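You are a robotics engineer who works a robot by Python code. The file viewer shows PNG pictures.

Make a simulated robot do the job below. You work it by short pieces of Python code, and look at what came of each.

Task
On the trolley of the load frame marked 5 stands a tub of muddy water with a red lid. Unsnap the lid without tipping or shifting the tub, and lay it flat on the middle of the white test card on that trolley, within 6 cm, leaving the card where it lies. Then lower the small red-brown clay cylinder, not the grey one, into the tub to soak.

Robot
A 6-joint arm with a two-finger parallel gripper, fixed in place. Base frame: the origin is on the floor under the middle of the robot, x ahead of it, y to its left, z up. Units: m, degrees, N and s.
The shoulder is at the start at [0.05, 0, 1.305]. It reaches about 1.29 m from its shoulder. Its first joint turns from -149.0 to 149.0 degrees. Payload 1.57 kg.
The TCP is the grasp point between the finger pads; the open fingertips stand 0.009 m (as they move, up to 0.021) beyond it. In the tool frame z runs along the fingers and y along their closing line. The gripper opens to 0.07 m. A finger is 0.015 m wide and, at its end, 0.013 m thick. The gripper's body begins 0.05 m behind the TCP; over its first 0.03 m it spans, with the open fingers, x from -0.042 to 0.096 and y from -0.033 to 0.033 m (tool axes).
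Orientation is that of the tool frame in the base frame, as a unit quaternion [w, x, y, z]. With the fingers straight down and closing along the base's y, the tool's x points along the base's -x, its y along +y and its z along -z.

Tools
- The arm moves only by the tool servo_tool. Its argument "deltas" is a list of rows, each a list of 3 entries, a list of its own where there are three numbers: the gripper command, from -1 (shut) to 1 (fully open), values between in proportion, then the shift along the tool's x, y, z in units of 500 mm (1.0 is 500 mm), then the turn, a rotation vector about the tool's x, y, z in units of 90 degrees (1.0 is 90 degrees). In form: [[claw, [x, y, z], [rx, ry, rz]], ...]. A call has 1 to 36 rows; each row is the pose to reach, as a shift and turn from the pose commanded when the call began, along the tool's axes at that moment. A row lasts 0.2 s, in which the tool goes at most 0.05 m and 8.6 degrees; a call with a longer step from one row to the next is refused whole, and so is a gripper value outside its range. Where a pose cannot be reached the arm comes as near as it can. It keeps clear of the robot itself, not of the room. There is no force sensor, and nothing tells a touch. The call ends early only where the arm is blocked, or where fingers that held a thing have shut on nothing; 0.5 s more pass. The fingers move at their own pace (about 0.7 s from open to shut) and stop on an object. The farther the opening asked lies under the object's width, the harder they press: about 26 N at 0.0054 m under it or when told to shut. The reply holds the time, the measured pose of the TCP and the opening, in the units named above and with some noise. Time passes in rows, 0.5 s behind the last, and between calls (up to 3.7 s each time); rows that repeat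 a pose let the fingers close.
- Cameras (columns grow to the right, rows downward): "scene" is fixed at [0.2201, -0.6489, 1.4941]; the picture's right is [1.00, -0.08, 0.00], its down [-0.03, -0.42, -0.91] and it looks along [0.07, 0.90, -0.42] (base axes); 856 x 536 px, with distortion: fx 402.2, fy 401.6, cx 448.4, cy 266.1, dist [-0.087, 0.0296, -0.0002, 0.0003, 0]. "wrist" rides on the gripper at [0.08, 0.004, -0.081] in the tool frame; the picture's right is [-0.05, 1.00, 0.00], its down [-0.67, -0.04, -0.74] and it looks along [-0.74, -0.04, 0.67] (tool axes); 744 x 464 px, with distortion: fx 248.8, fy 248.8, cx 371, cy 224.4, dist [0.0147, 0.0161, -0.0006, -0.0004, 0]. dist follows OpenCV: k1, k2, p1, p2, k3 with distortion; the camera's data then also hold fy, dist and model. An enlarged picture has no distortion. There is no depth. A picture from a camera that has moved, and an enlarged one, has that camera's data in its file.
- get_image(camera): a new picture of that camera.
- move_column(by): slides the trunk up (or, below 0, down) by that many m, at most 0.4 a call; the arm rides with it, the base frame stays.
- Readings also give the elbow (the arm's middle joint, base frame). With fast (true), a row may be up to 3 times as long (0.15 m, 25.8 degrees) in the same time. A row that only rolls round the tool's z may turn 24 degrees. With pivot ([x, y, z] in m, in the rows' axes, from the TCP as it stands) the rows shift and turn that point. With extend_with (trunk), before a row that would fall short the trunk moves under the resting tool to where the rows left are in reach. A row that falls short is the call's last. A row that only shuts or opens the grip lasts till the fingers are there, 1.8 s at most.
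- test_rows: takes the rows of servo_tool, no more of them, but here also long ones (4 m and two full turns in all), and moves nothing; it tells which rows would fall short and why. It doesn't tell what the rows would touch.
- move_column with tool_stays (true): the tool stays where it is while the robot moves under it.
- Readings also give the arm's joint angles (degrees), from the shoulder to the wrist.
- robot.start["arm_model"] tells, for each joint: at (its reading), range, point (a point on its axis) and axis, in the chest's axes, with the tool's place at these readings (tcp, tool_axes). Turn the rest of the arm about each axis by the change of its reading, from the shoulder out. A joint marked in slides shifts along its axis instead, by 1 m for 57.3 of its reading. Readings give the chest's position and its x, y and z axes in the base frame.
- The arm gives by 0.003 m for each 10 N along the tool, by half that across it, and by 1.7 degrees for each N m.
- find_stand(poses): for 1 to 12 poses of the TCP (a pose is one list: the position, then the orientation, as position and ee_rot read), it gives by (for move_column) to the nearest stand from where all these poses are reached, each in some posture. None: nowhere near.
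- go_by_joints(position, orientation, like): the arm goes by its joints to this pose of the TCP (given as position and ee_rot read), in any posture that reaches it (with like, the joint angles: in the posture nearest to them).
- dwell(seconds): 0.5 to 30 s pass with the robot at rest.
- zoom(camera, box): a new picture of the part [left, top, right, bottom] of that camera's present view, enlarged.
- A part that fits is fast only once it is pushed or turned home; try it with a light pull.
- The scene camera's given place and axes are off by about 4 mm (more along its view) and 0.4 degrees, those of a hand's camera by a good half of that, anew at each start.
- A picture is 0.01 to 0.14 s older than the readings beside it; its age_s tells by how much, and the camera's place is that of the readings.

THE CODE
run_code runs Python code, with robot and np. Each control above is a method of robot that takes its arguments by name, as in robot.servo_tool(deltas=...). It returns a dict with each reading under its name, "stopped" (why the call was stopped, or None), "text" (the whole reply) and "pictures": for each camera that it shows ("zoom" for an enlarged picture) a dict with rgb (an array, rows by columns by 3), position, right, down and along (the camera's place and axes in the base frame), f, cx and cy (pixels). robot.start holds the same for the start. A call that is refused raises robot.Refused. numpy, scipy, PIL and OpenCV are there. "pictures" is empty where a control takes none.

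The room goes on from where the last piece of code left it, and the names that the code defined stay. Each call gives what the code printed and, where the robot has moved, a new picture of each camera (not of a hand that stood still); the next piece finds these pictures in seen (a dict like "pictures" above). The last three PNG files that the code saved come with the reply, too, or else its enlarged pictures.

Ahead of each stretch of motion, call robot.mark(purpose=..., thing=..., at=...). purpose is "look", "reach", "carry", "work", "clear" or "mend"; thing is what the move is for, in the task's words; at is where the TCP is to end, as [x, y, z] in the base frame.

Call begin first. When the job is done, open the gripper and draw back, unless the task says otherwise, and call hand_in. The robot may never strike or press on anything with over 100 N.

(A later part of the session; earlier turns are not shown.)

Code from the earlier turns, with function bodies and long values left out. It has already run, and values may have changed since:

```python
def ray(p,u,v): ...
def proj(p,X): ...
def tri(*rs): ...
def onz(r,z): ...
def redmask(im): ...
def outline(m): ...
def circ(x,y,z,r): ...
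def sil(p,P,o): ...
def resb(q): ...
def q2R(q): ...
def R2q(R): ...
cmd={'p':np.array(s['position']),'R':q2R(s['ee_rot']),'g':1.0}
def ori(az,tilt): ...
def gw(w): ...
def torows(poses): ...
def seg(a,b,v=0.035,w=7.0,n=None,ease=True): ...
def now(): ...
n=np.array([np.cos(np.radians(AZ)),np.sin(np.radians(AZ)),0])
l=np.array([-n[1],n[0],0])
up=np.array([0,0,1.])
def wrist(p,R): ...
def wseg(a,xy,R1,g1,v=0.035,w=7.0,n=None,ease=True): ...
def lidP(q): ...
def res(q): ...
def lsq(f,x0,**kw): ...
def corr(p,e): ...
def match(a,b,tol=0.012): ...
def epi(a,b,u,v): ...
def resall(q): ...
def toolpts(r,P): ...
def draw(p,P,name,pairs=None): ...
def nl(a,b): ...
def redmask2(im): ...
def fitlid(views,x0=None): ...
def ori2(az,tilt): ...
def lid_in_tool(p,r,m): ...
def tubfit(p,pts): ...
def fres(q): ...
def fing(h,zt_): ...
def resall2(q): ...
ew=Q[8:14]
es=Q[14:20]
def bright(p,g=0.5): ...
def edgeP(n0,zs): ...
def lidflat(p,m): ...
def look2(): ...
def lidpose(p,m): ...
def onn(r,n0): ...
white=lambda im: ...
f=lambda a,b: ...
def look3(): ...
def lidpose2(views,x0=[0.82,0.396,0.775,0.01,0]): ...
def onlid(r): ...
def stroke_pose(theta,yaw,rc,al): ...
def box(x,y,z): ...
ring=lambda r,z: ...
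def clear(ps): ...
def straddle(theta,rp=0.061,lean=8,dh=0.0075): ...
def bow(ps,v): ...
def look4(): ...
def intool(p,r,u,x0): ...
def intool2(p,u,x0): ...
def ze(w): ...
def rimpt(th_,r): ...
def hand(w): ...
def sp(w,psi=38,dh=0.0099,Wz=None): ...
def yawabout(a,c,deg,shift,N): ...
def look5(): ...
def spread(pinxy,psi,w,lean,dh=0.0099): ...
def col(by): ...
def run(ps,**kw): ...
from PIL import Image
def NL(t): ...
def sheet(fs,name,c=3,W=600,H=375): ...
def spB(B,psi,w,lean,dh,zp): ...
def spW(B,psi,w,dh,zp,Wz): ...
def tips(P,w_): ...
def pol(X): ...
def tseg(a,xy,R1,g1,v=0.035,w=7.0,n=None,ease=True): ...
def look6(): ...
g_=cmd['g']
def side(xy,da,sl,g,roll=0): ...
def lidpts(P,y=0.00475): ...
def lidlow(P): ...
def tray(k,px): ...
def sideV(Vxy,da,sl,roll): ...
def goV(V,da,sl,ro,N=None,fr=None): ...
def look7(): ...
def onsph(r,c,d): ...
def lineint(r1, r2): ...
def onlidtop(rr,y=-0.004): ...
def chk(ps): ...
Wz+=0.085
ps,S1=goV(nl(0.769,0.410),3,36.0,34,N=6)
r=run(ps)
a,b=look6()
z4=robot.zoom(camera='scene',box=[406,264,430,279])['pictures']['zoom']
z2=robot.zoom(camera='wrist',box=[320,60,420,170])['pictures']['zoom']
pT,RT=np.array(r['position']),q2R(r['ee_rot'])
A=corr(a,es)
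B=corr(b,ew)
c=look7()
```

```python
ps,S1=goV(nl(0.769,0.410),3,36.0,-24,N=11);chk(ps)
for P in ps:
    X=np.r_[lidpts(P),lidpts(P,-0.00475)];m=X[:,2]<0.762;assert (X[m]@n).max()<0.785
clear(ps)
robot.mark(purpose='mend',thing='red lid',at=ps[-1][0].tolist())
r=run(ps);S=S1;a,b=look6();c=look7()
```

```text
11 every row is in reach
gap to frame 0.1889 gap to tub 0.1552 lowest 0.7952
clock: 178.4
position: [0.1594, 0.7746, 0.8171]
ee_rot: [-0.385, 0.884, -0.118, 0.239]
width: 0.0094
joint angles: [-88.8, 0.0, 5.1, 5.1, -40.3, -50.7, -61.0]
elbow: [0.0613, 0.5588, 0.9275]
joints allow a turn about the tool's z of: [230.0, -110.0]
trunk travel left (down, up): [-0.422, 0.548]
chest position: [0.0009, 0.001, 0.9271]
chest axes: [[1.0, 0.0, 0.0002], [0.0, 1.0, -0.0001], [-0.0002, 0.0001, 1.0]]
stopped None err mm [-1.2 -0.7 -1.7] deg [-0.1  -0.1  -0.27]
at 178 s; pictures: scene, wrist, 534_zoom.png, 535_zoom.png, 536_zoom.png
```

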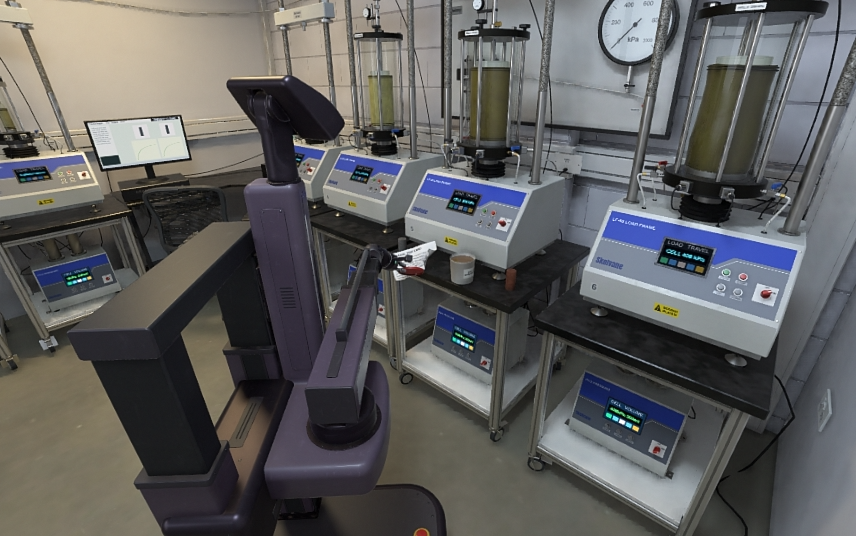

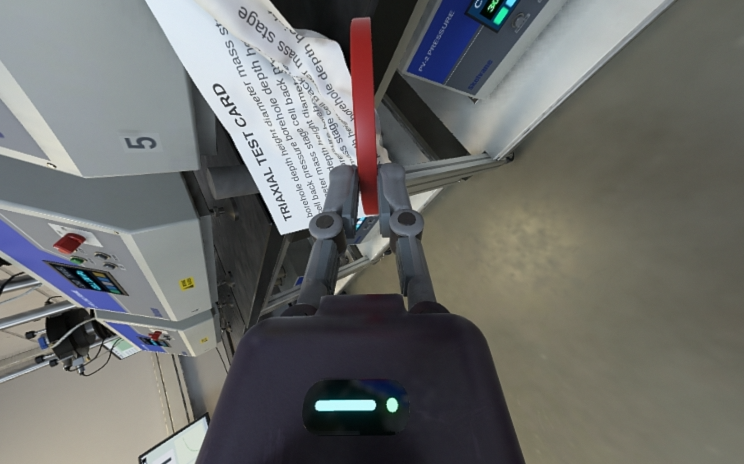

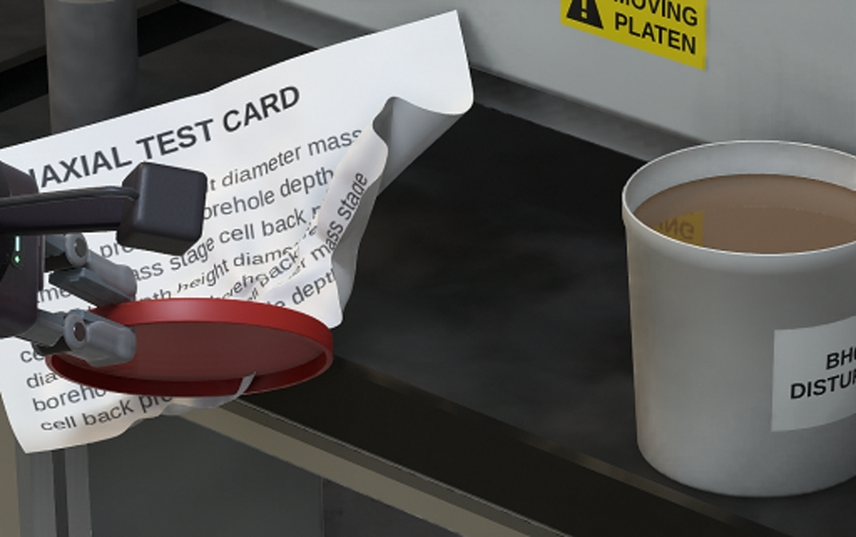

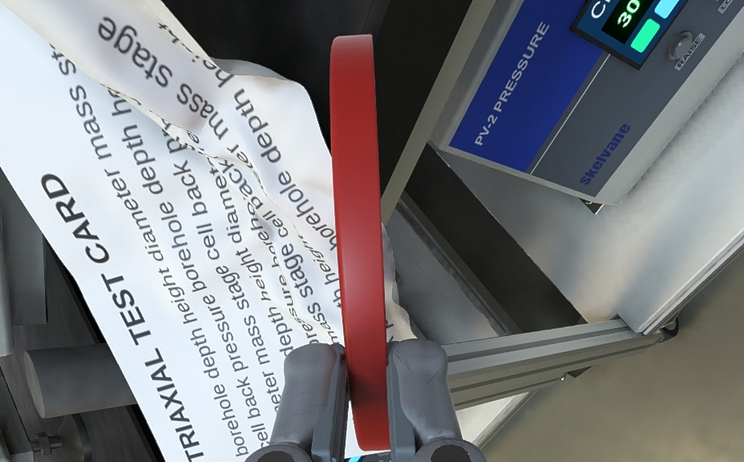

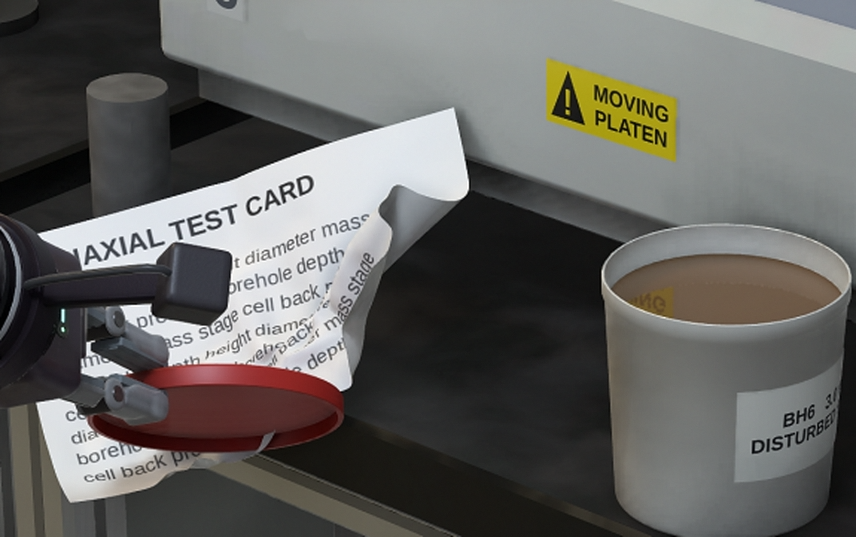

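```python
z4=robot.zoom(camera='scene',box=[402,264,426,279])['pictures']['zoom'];Image.fromarray(z4['rgb']).crop((200,180,700,480)).resize((1500,900),Image.BICUBIC).save('a.png')
pT,RT=np.array(r['position']),q2R(r['ee_rot']);A=corr(a,es);B=corr(b,ew)
for px,y in [((256,373),-0.001),((245,377),-0.001),((240,394),0.005),((225,402),0.008),((333,352),0.005)]: print(px,onlidtop(ray(A,*px),y))
for nm,pa,pb in [('s3',(340,325),(303,85)),('D',(297,96),(52,177)),('Q',(222,403),(393,258))]:
    X,e=tri(ray(A,*pa),ray(B,*pb));print(nm,NL(X),np.round(e,4),np.round(RT.inv().apply(X-pT),4))
```

```text
(256, 373) (array([ 0.0068, -0.001 ,  0.1028]), -10, np.float64(0.0379))
(245, 377) (array([ 0.0006, -0.001 ,  0.1052]), -1, np.float64(0.0397))
(240, 394) (array([-0.002 ,  0.005 ,  0.1059]), 3, np.float64(0.0404))
(225, 402) (array([-0.0069,  0.008 ,  0.1032]), 10, np.float64(0.0383))
(333, 352) (array([0.0552, 0.005 , 0.0771]), -78, np.float64(0.0564))
s3 [0.7953 0.3899 0.7724] [0.0004 0.0004] [ 0.0332 -0.0201  0.1197]
D [0.8481 0.4564 0.8293] [0.0004 0.0004] [ 0.0078 -0.1184  0.1316]
Q [0.7629 0.4245 0.7403] [0.0026 0.0026] [-0.0178  0.0051  0.1139]
at 179 s; pictures: a.png
```

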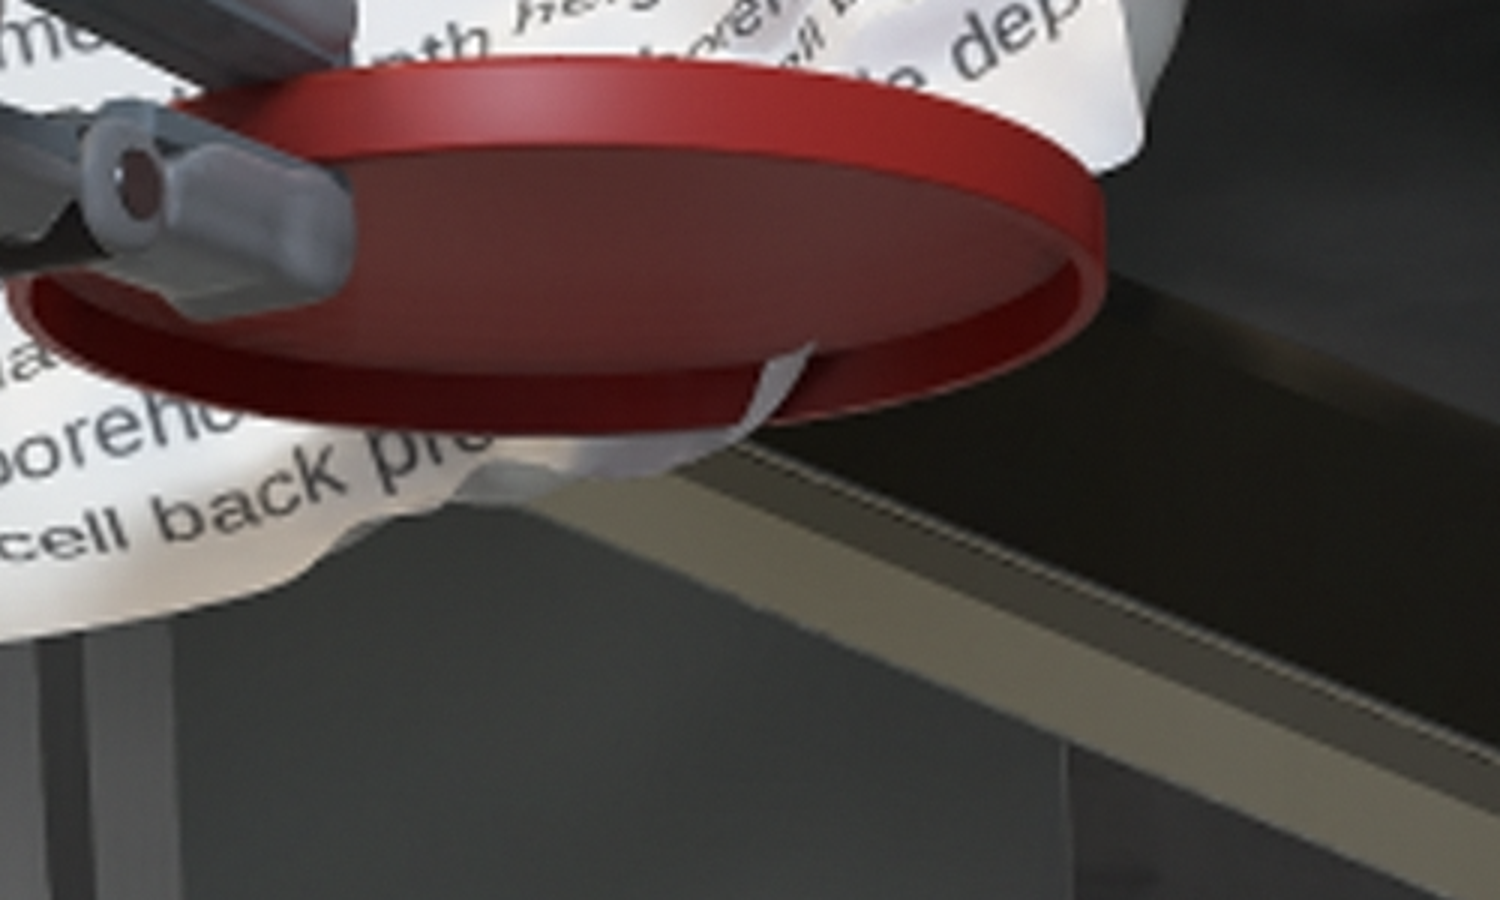

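```python
S0=S;p1,S=goV(nl(0.769,0.410),3,36.0,4,N=5);p2,S=goV(nl(0.775,0.408),3,30.0,4,N=3);p3,S=goV(nl(0.800,0.400),6,27.0,3,N=3);p4,S1=goV(nl(0.812,0.390),12,13.0,2,N=5);S=S0
ps=p1+p2+p3+p4;chk(ps)
for P in ps:
    X=np.r_[lidpts(P),lidpts(P,-0.00475)];m=X[:,2]<0.764;assert (not m.any()) or (X[m]@n).max()<0.785
clear(ps)
robot.mark(purpose='mend',thing='white test card',at=ps[-1][0].tolist())
r=run(ps);S=S1;c0=look7()
print(lidlow(ps[-1]))
r=col(-0.080);Wz-=0.080;a,b=look6()
```

```text
16 every row is in reach
gap to frame 0.1631 gap to tub 0.1301 lowest 0.7954
clock: 182.4
position: [0.2045, 0.7706, 0.8847]
ee_rot: [-0.604, 0.751, -0.218, 0.152]
width: 0.0094
joint angles: [-84.0, 0.0, 3.9, 3.9, -60.7, -27.4, -24.3]
elbow: [0.1031, 0.5148, 0.925]
joints allow a turn about the tool's z of: [190.0, -140.0]
trunk travel left (down, up): [-0.422, 0.548]
chest position: [0.0008, 0.001, 0.9271]
chest axes: [[1.0, 0.0, 0.0003], [0.0, 1.0, -0.0001], [-0.0003, 0.0001, 1.0]]
stopped None err mm [-2.1  0.8 -1.7] deg [ 0.07 -0.19  0.02]
0.8552
clock: 183.9
position: [0.2064, 0.7707, 0.8055]
ee_rot: [-0.603, 0.751, -0.22, 0.151]
width: 0.0094
joint angles: [-84.0, 0.0, 3.9, 3.9, -60.6, -27.5, -24.3]
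elbow: [0.1034, 0.5131, 0.8463]
trunk travel left (down, up): [-0.342, 0.628]
chest position: [0.0005, 0.0005, 0.8473]
chest axes: [[1.0, 0.0, 0.0002], [0.0, 1.0, -0.0001], [-0.0002, 0.0001, 1.0]]
stopped None err mm [-0.2  0.9 -0.9]
at 184 s; pictures: scene, wrist, 541_zoom.png, 543_zoom.png, 544_zoom.png
```

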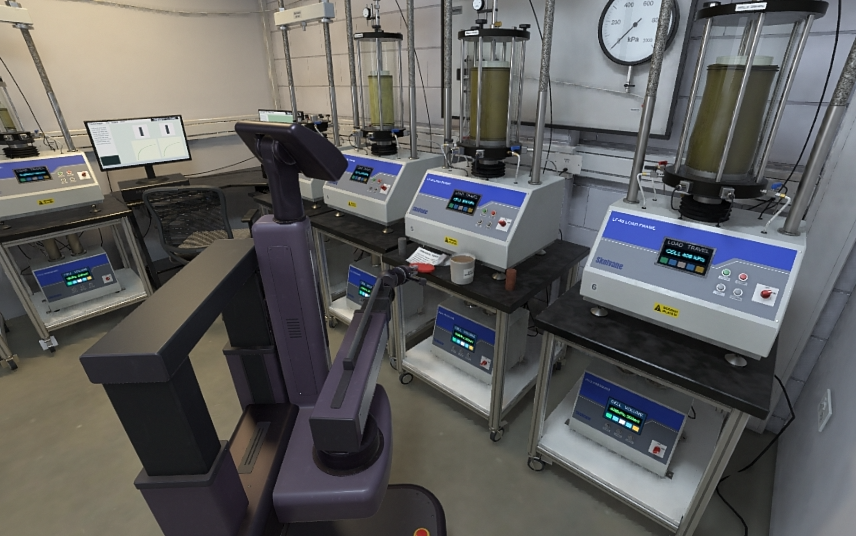

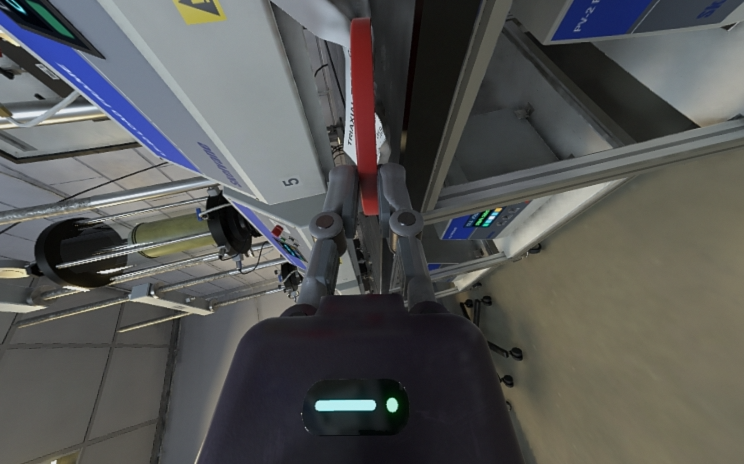

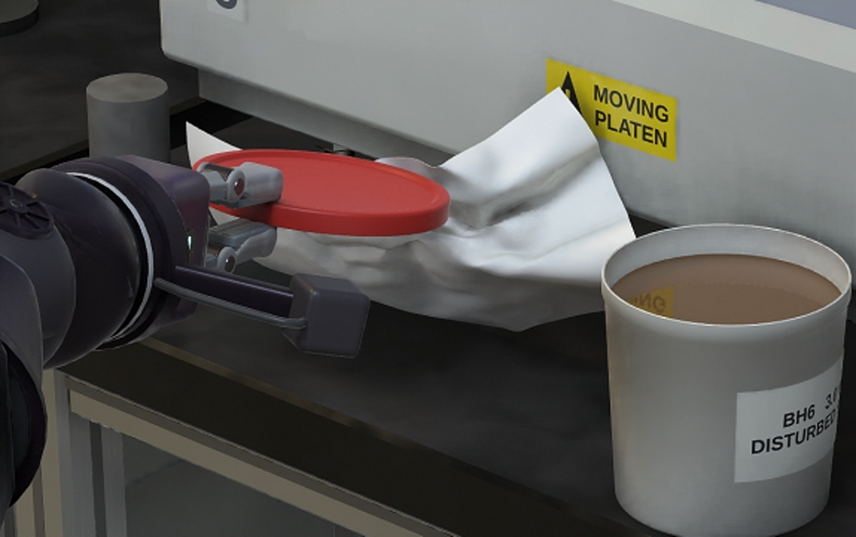

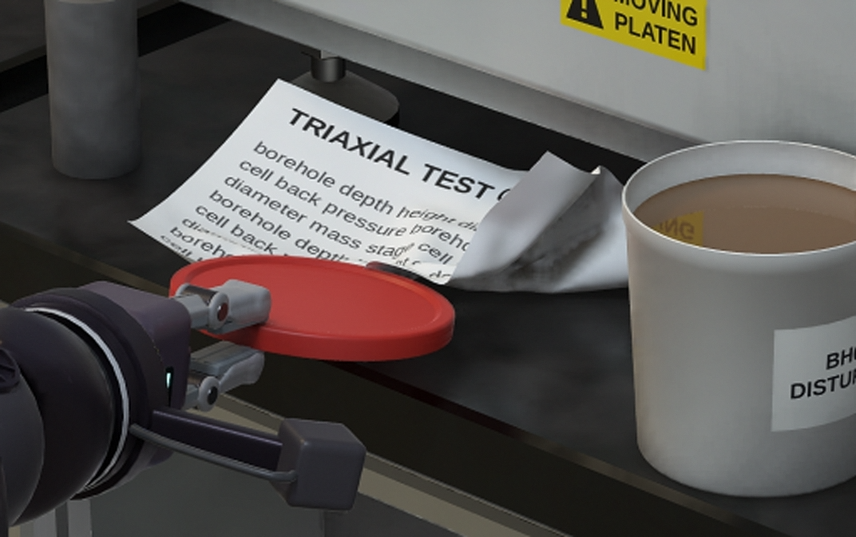

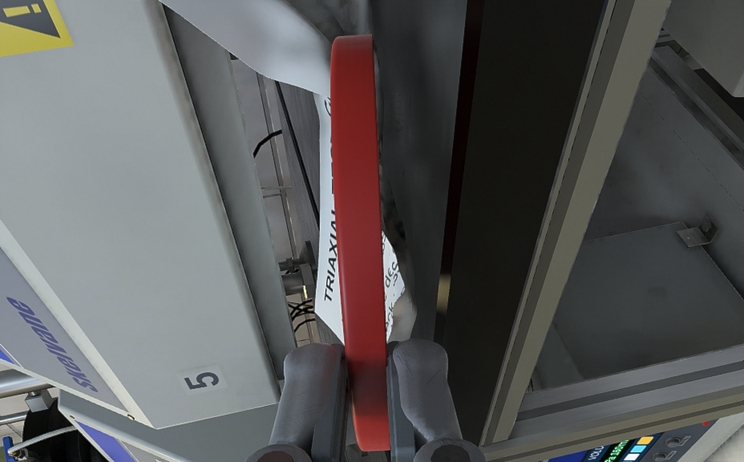

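```python
z4=robot.zoom(camera='scene',box=[416,256,440,271])['pictures']['zoom'];Image.fromarray(z4['rgb']).crop((240,150,600,390)).resize((1260,840),Image.BICUBIC).save('a.png')
Image.fromarray(c0['rgb']).crop((280,110,500,250)).resize((1320,840),Image.BICUBIC).save('c.png')
pT,RT=np.array(r['position']),q2R(r['ee_rot']);A=corr(a,es)
for px in [(366,266),(380,262),(445,283),(170,282),(454,312)]: print(px,onlidtop(ray(A,*px)))
z2=robot.zoom(camera='wrist',box=[320,60,420,170])['pictures']['zoom'];Image.fromarray(bright(z2,0.7)['rgb']).resize((1116,693)).save('b.png')
```

```text
(366, 266) (array([-0.0093, -0.004 ,  0.1244]), 9, np.float64(0.0596))
(380, 262) (array([-0.0087, -0.004 ,  0.1347]), 7, np.float64(0.0697))
(445, 283) (array([ 0.0222, -0.004 ,  0.1292]), -19, np.float64(0.0674))
(170, 282) (array([-0.0443, -0.004 ,  0.0383]), 122, np.float64(0.052))
(454, 312) (array([ 0.0439, -0.004 ,  0.0945]), -57, np.float64(0.0526))
at 184 s; pictures: a.png, c.png, b.png
```

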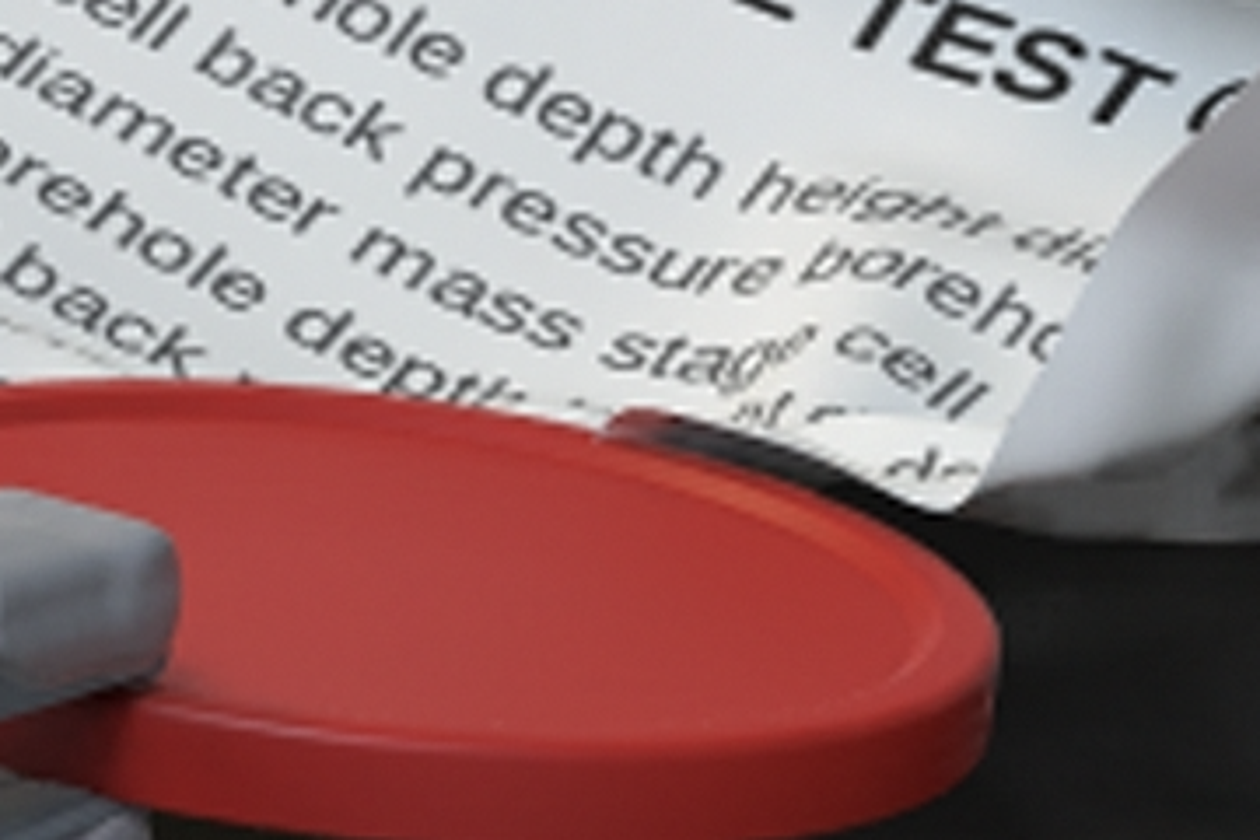

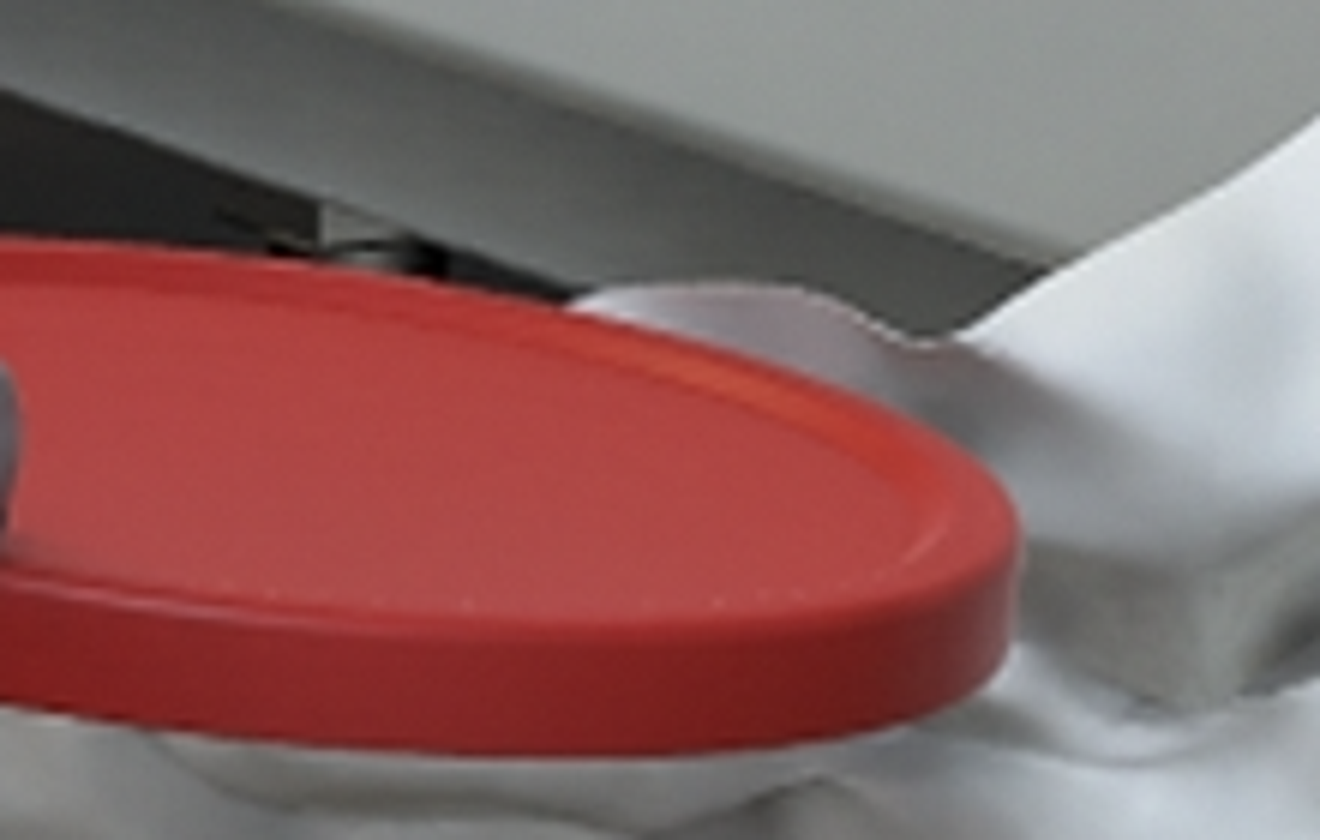

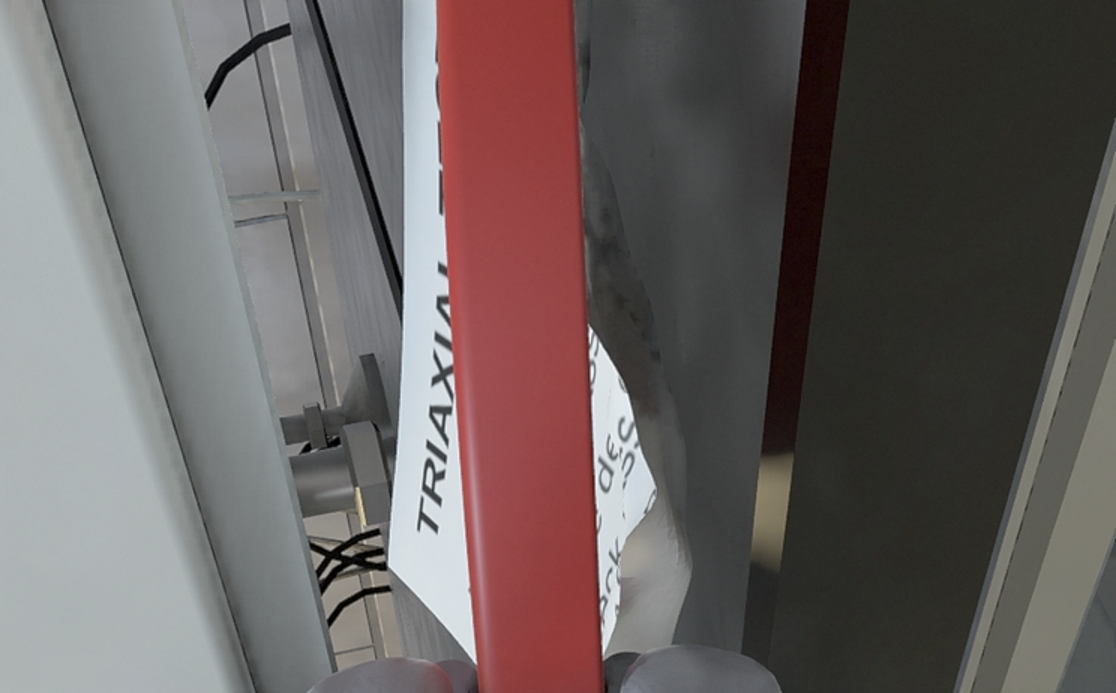

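```python
Vt=np.array([-0.005,0,0.116]);S['V']=cmd['p']+cmd['R'].apply(Vt);print(NL(S['V']))
S0=S;p1,S=goV(nl(0.812,0.400),10,7,24,N=5);p2,S=goV(nl(0.808,0.402),10,2,-14,N=7);p3,S1=goV(nl(0.808,0.402),10,-2,2,N=4);S=S0
ps=p1+p2+p3;chk(ps);print([lidlow(P) for P in ps]);assert min(lidlow(P) for P in ps)>0.768
robot.mark(purpose='mend',thing='red lid',at=ps[-1][0].tolist())
r=run(ps);S=S1;c=look7();a,b=look6()
```

```text
[0.8167 0.3961 0.7804]
16 every row is in reach
[np.float64(0.779), np.float64(0.7834), np.float64(0.787), np.float64(0.7897), np.float64(0.7914), np.float64(0.7965), np.float64(0.8041), np.float64(0.8131), np.float64(0.8217), np.float64(0.8242), np.float64(0.8239), np.float64(0.8238), np.float64(0.83), np.float64(0.8392), np.float64(0.8485), np.float64(0.8512)]
clock: 187.6
position: [0.1902, 0.7659, 0.8537]
ee_rot: [0.694, -0.664, 0.205, -0.188]
width: 0.0094
joint angles: [-86.1, 0.0, 3.8, 3.8, -93.9, -28.5, 5.4]
elbow: [0.0852, 0.5104, 0.8489]
joints allow a turn about the tool's z of: [160.0, -170.0]
trunk travel left (down, up): [-0.342, 0.628]
chest position: [0.0005, 0.0005, 0.8473]
chest axes: [[1.0, 0.0, 0.0002], [0.0, 1.0, -0.0001], [-0.0002, 0.0001, 1.0]]
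stopped None err mm [-1.2 -1.  -1. ] deg [-0.05 -0.18  0.01]
at 188 s; pictures: scene, wrist, 550_zoom.png, 551_zoom.png, 552_zoom.png
```

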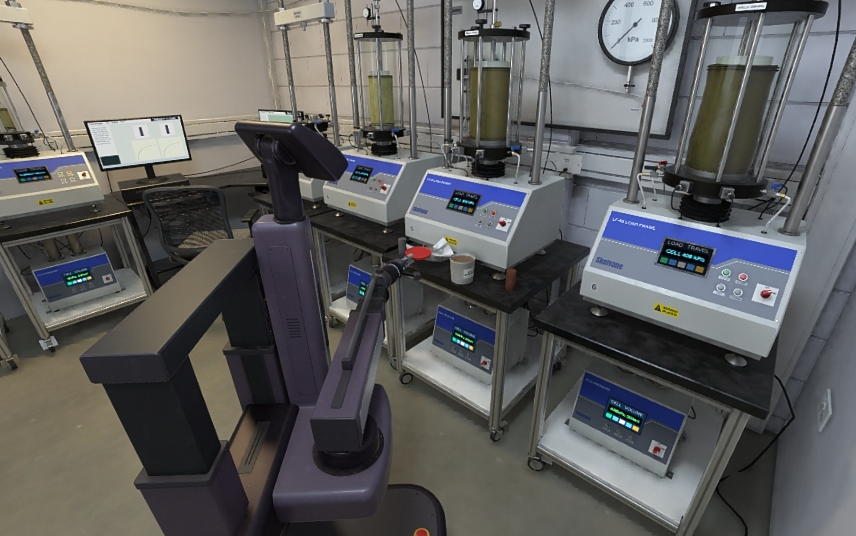

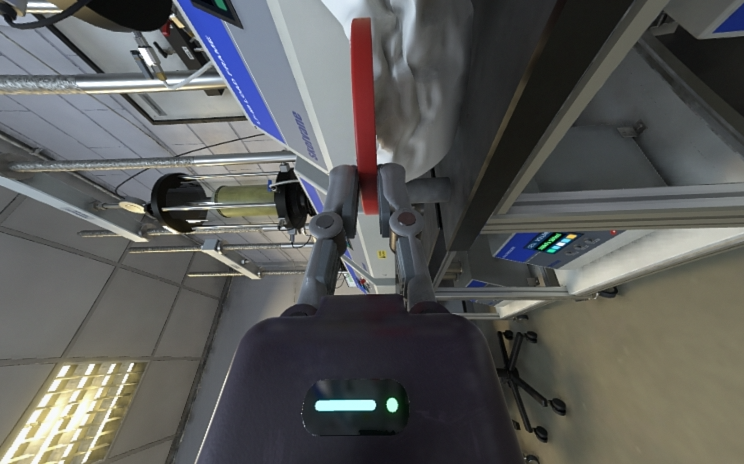

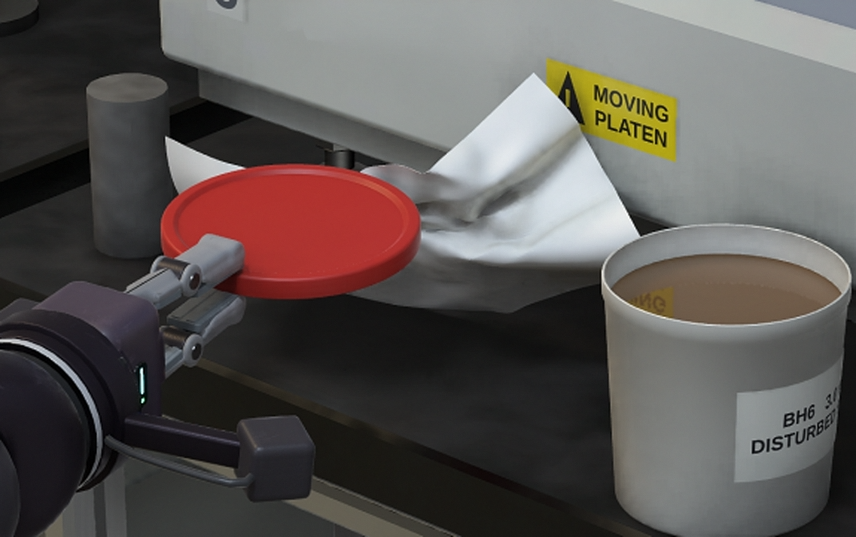

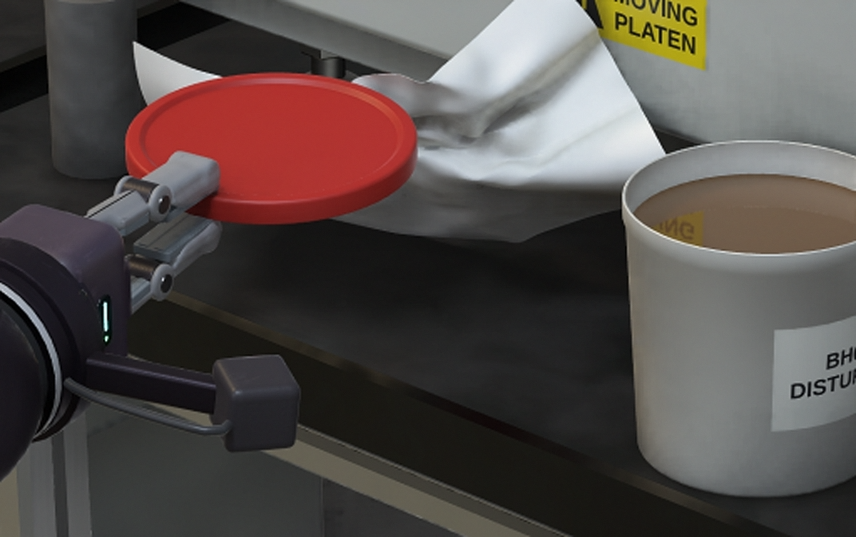

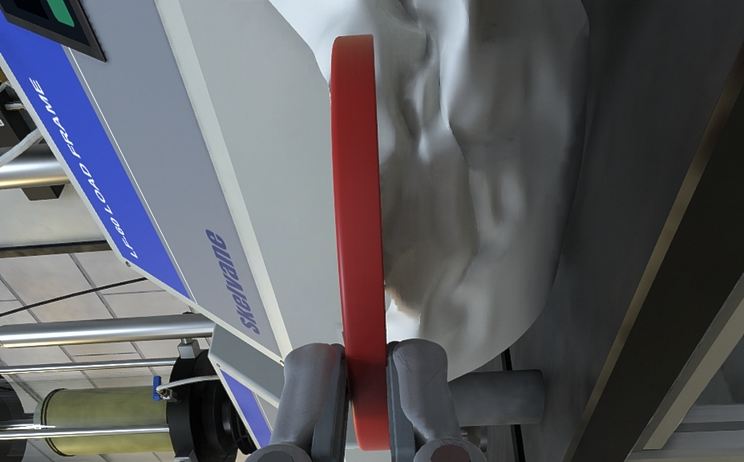

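```python
S0=S;ps,S1=goV(nl(0.808,0.402),10,-3.6,0,N=1);chk(ps)
robot.mark(purpose='mend',thing='red lid',at=(nl(0.7596,0.3173)+up*0.7642).tolist())
r=run(ps);S=S1
d=0.7582-Wz;r=col(d);Wz+=d
u_=n*np.cos(np.radians(25))+l*np.sin(np.radians(25))
Pf=side(nl(0.819,0.347)-u_*0.0655,25,-2,g_);Vf=Pf[0]+Pf[1].apply(Vt)
S0=S;p1,S=goV(Vf,25,-3.0,0,N=7);p2,S1=goV(Vf,25,-1.8,0,N=2);S=S0;ps=p1+p2;chk(ps)
print([lidlow(P) for P in ps]);P=np.concatenate([p+R.apply(hand(0.0094)) for p,R,g in ps]);print((P[P[:,2]<0.763]@n).max());assert (P[P[:,2]<0.763]@n).max()<0.784
r=run(ps);S=S1;a,b=look6()
```

```text
1 every row is in reach
clock: 189.6
position: [0.1906, 0.7671, 0.8588]
ee_rot: [0.699, -0.659, 0.189, -0.203]
width: 0.0094
joint angles: [-86.1, 0.0, 3.8, 3.8, -97.4, -28.5, 6.3]
elbow: [0.085, 0.5092, 0.8487]
joints allow a turn about the tool's z of: [160.0, -180.0]
trunk travel left (down, up): [-0.342, 0.628]
chest position: [0.0005, 0.0005, 0.8473]
chest axes: [[1.0, 0.0, 0.0002], [0.0, 1.0, -0.0001], [-0.0002, 0.0001, 1.0]]
stopped None err mm [-0.9  0.1 -1.1] deg [-0.17 -0.3  -0.17]
clock: 191.2
position: [0.1899, 0.7675, 0.7689]
ee_rot: [0.7, -0.659, 0.189, -0.203]
width: 0.0094
joint angles: [-86.1, 0.0, 3.8, 3.8, -97.5, -28.5, 6.4]
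elbow: [0.084, 0.5069, 0.7563]
trunk travel left (down, up): [-0.252, 0.718]
chest position: [-0.0009, 0.0008, 0.758]
chest axes: [[1.0, 0.0, 0.0002], [0.0, 1.0, -0.0001], [-0.0002, 0.0001, 1.0]]
stopped None err mm [-1.6  0.5 -1. ]
9 every row is in reach
[np.float64(0.7696), np.float64(0.7686), np.float64(0.7674), np.float64(0.7662), np.float64(0.7652), np.float64(0.7646), np.float64(0.7641), np.float64(0.762), np.float64(0.7599)]
0.7823297248274035
clock: 193.7
position: [0.2755, 0.7751, 0.7634]
ee_rot: [0.711, -0.687, 0.106, -0.108]
width: 0.0094
joint angles: [-74.1, 0.0, 4.1, 4.1, -141.3, -2.5, 51.5]
elbow: [0.1911, 0.505, 0.7551]
joints allow a turn about the tool's z of: [140.0, -240.0]
trunk travel left (down, up): [-0.252, 0.718]
chest position: [-0.0009, 0.0006, 0.7581]
chest axes: [[1.0, 0.0, 0.0003], [0.0, 1.0, 0.0002], [-0.0003, -0.0002, 1.0]]
stopped None err mm [-2.3 -0.7 -0.6] deg [ 0.15 -0.09  0.14]
at 194 s; pictures: scene, wrist, 559_zoom.png, 560_zoom.png
```

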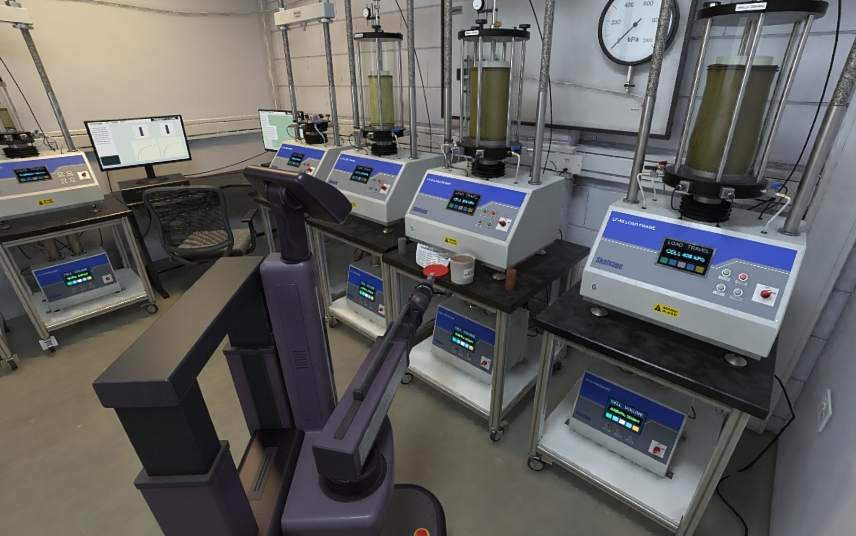

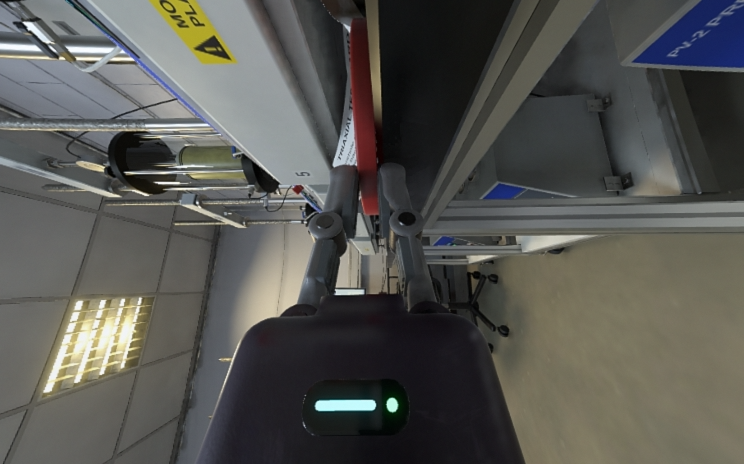

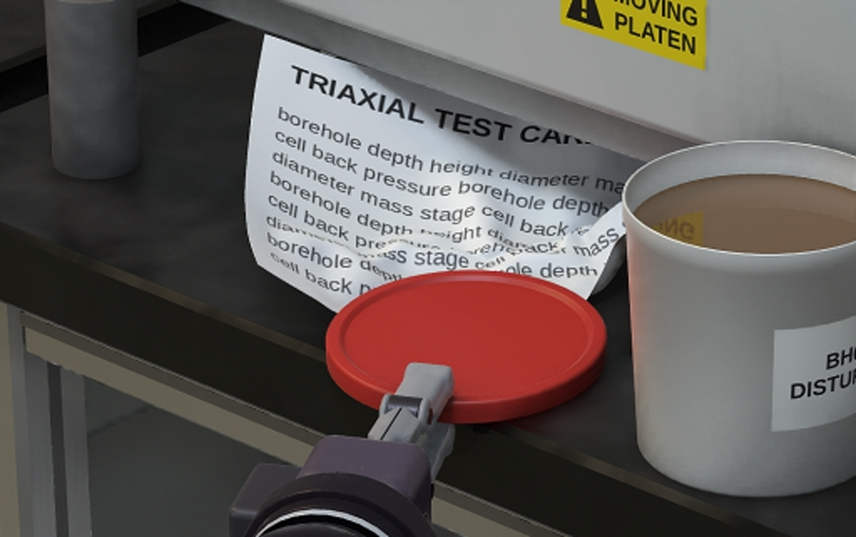

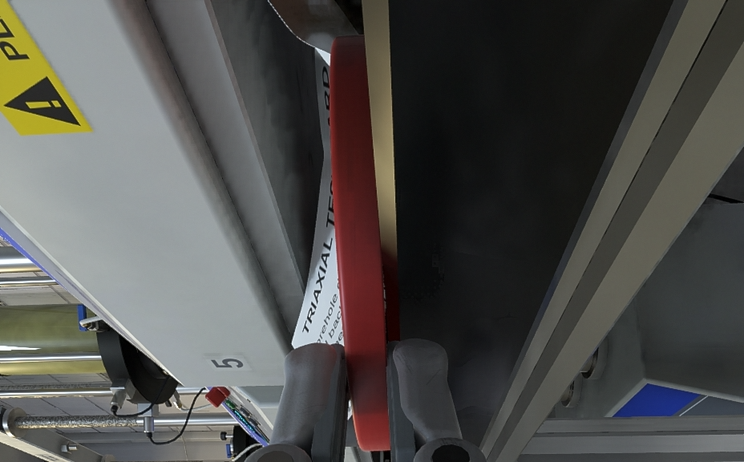

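```python
p0=cmd['p'].copy()
ps=[side(p0,25,-1.8,gw(0.018)),side(p0-u_*0.010,25,-1.8,gw(0.018)),side(p0-u_*0.022,23,-1.8,gw(0.018)),side(p0-u_*0.030+l*0.004,19,-1.6,gw(0.018)),side(p0-u_*0.034+l*0.012,14,-1,gw(0.018)),side(p0-u_*0.035+l*0.02,10,0,gw(0.018))]
chk(ps)
robot.mark(purpose='mend',thing='white test card',at=(ps[-1][0]+up*0.24).tolist())
r=run(ps);lo=robot.zoom(camera='wrist',box=[220,0,520,220])['pictures']['zoom']
r=col(0.24);Wz+=0.24
a=robot.zoom(camera='scene',box=[395,240,470,288])['pictures']['zoom'];hi=robot.zoom(camera='wrist',box=[560,20,744,220])['pictures']['zoom']
```

```text
6 every row is in reach
clock: 195.9
position: [0.2501, 0.7555, 0.7567]
ee_rot: [0.681, -0.678, 0.197, -0.196]
width: 0.018
joint angles: [-80.4, 0.0, 3.6, 3.6, -90.3, -22.6, 0.4]
elbow: [0.134, 0.5017, 0.7576]
joints allow a turn about the tool's z of: [170.0, -170.0]
trunk travel left (down, up): [-0.252, 0.718]
chest position: [-0.0003, -0.0, 0.7567]
chest axes: [[1.0, 0.0, 0.0001], [0.0, 1.0, 0.0], [-0.0001, 0.0, 1.0]]
stopped None err mm [-2.4 -0.4 -1.5] deg [ 0.21 -0.24  0.15]
clock: 199.1
position: [0.2511, 0.7555, 0.9968]
ee_rot: [0.679, -0.678, 0.199, -0.198]
width: 0.018
joint angles: [-80.5, 0.0, 3.7, 3.7, -90.2, -23.1, 0.3]
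elbow: [0.1341, 0.501, 0.999]
trunk travel left (down, up): [-0.492, 0.478]
chest position: [0.0004, -0.0001, 0.997]
chest axes: [[1.0, 0.0, 0.0002], [0.0, 1.0, 0.0], [-0.0002, 0.0, 1.0]]
stopped None err mm [-1.4 -0.4 -1.4]
at 199 s; pictures: scene, wrist, 564_zoom.png, 566_zoom.png, 567_zoom.png
```

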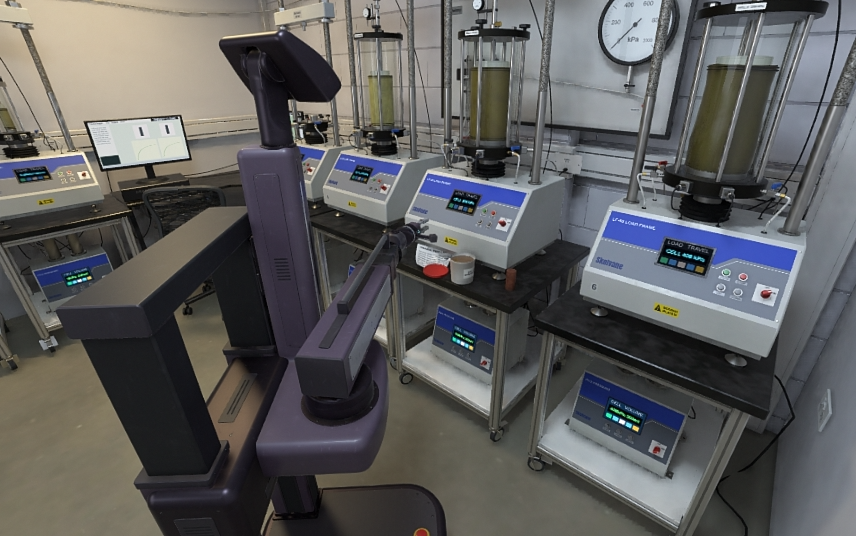

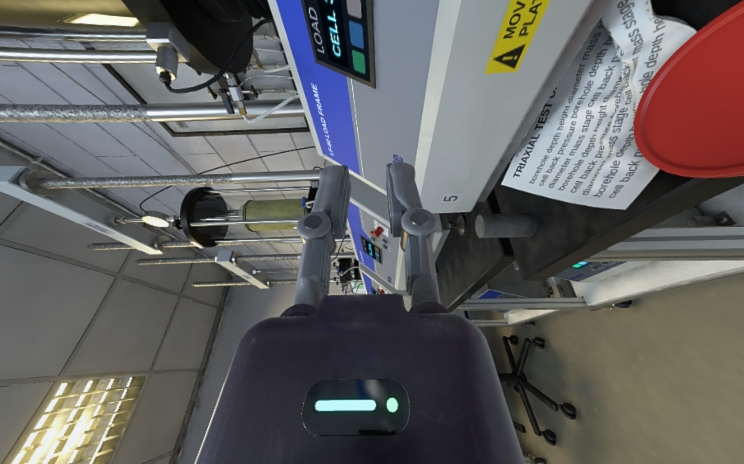

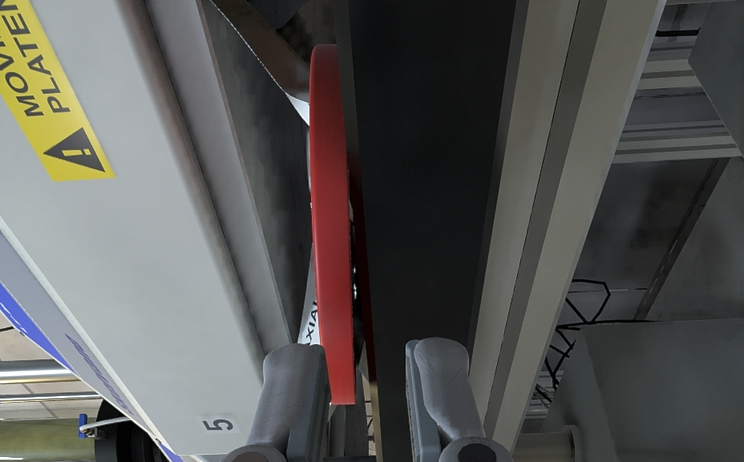

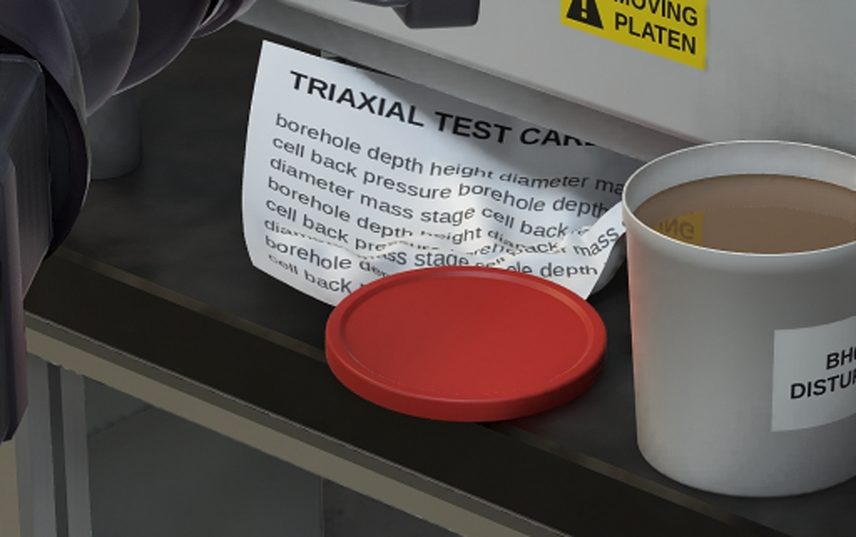

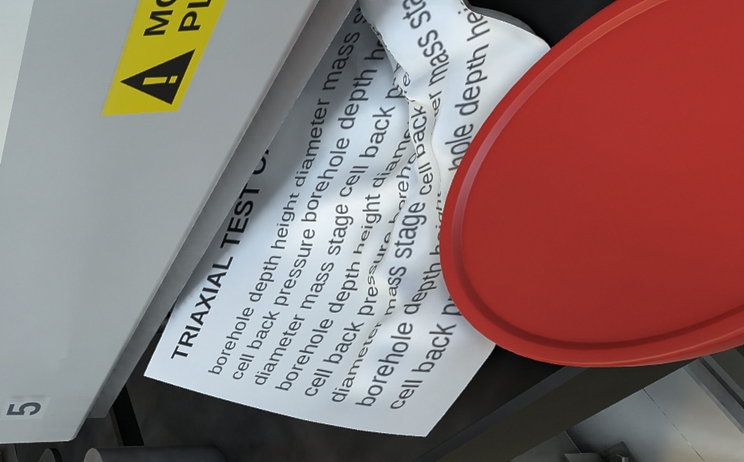

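```python
z4=robot.zoom(camera='scene',box=[424,256,452,273])['pictures']['zoom'];z5=robot.zoom(camera='wrist',box=[590,10,744,190])['pictures']['zoom']
z6=robot.zoom(camera='wrist',box=[605,50,705,150])['pictures']['zoom']
Lp,LR=lidpose2([(corr(z4,es),lambda o:o[:,1]>0),(corr(hi,ew),lambda o:(o[:,1]>4)&(o[:,0]<738))],[0.819,0.347,0.769,0,0])
A=corr(a,es);B=corr(hi,ew)
for nm,pa,pb in [('BL',(263,41),(144,376)),('FL',(253,264),(426,437)),('T',(291,72),(172,357)),('d(epth)',(543,272),(468,112)),('h(depth)',(594,271),(478,62)),('e(hole)',(528,269),(462,128)),('s(tage)',(418,259),(404,254)),('e(stage)',(466,260),(416,208)),('s3',(587,299),(551,46)),('c(ell)',(271,260),(397,405)),('k',(349,289),(447,322))]:
    X,e=tri(ray(A,*pa),ray(B,*pb));print(nm,NL(X),np.round(e,4),pol(X))
```

```text
[0.8169 0.3485 0.7741] [-1.4  3.1] 0.8601595686817027
BL [0.8896 0.5117 0.825 ] [0.0003 0.0003] (66, np.float64(0.1787))
FL [0.7797 0.4193 0.7943] [0.0005 0.0005] (118, np.float64(0.08))
T [0.8899 0.4971 0.8153] [0.0005 0.0005] (64, np.float64(0.1656))
d(epth) [0.8811 0.3629 0.7704] [0.0006 0.0006] (13, np.float64(0.0658))
h(depth) [0.8973 0.3526 0.7669] [0.0023 0.0023] (3, np.float64(0.0805))
e(hole) [0.876  0.3659 0.7727] [0.0004 0.0004] (16, np.float64(0.0617))
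s(tage) [0.8592 0.4066 0.7713] [0.0003 0.0003] (54, np.float64(0.0719))
e(stage) [0.8714 0.3938 0.77  ] [0.001 0.001] (40, np.float64(0.0709))
s3 [0.8767 0.3394 0.7668] [0.0019 0.0019] (-9, np.float64(0.0605))
c(ell) [0.8026 0.4312 0.7842] [0.0003 0.0003] (100, np.float64(0.084))
k [0.8251 0.4114 0.7696] [0.0002 0.0002] (83, np.float64(0.0634))
at 199 s; pictures: 569_zoom.png, 570_zoom.png, 571_zoom.png
```

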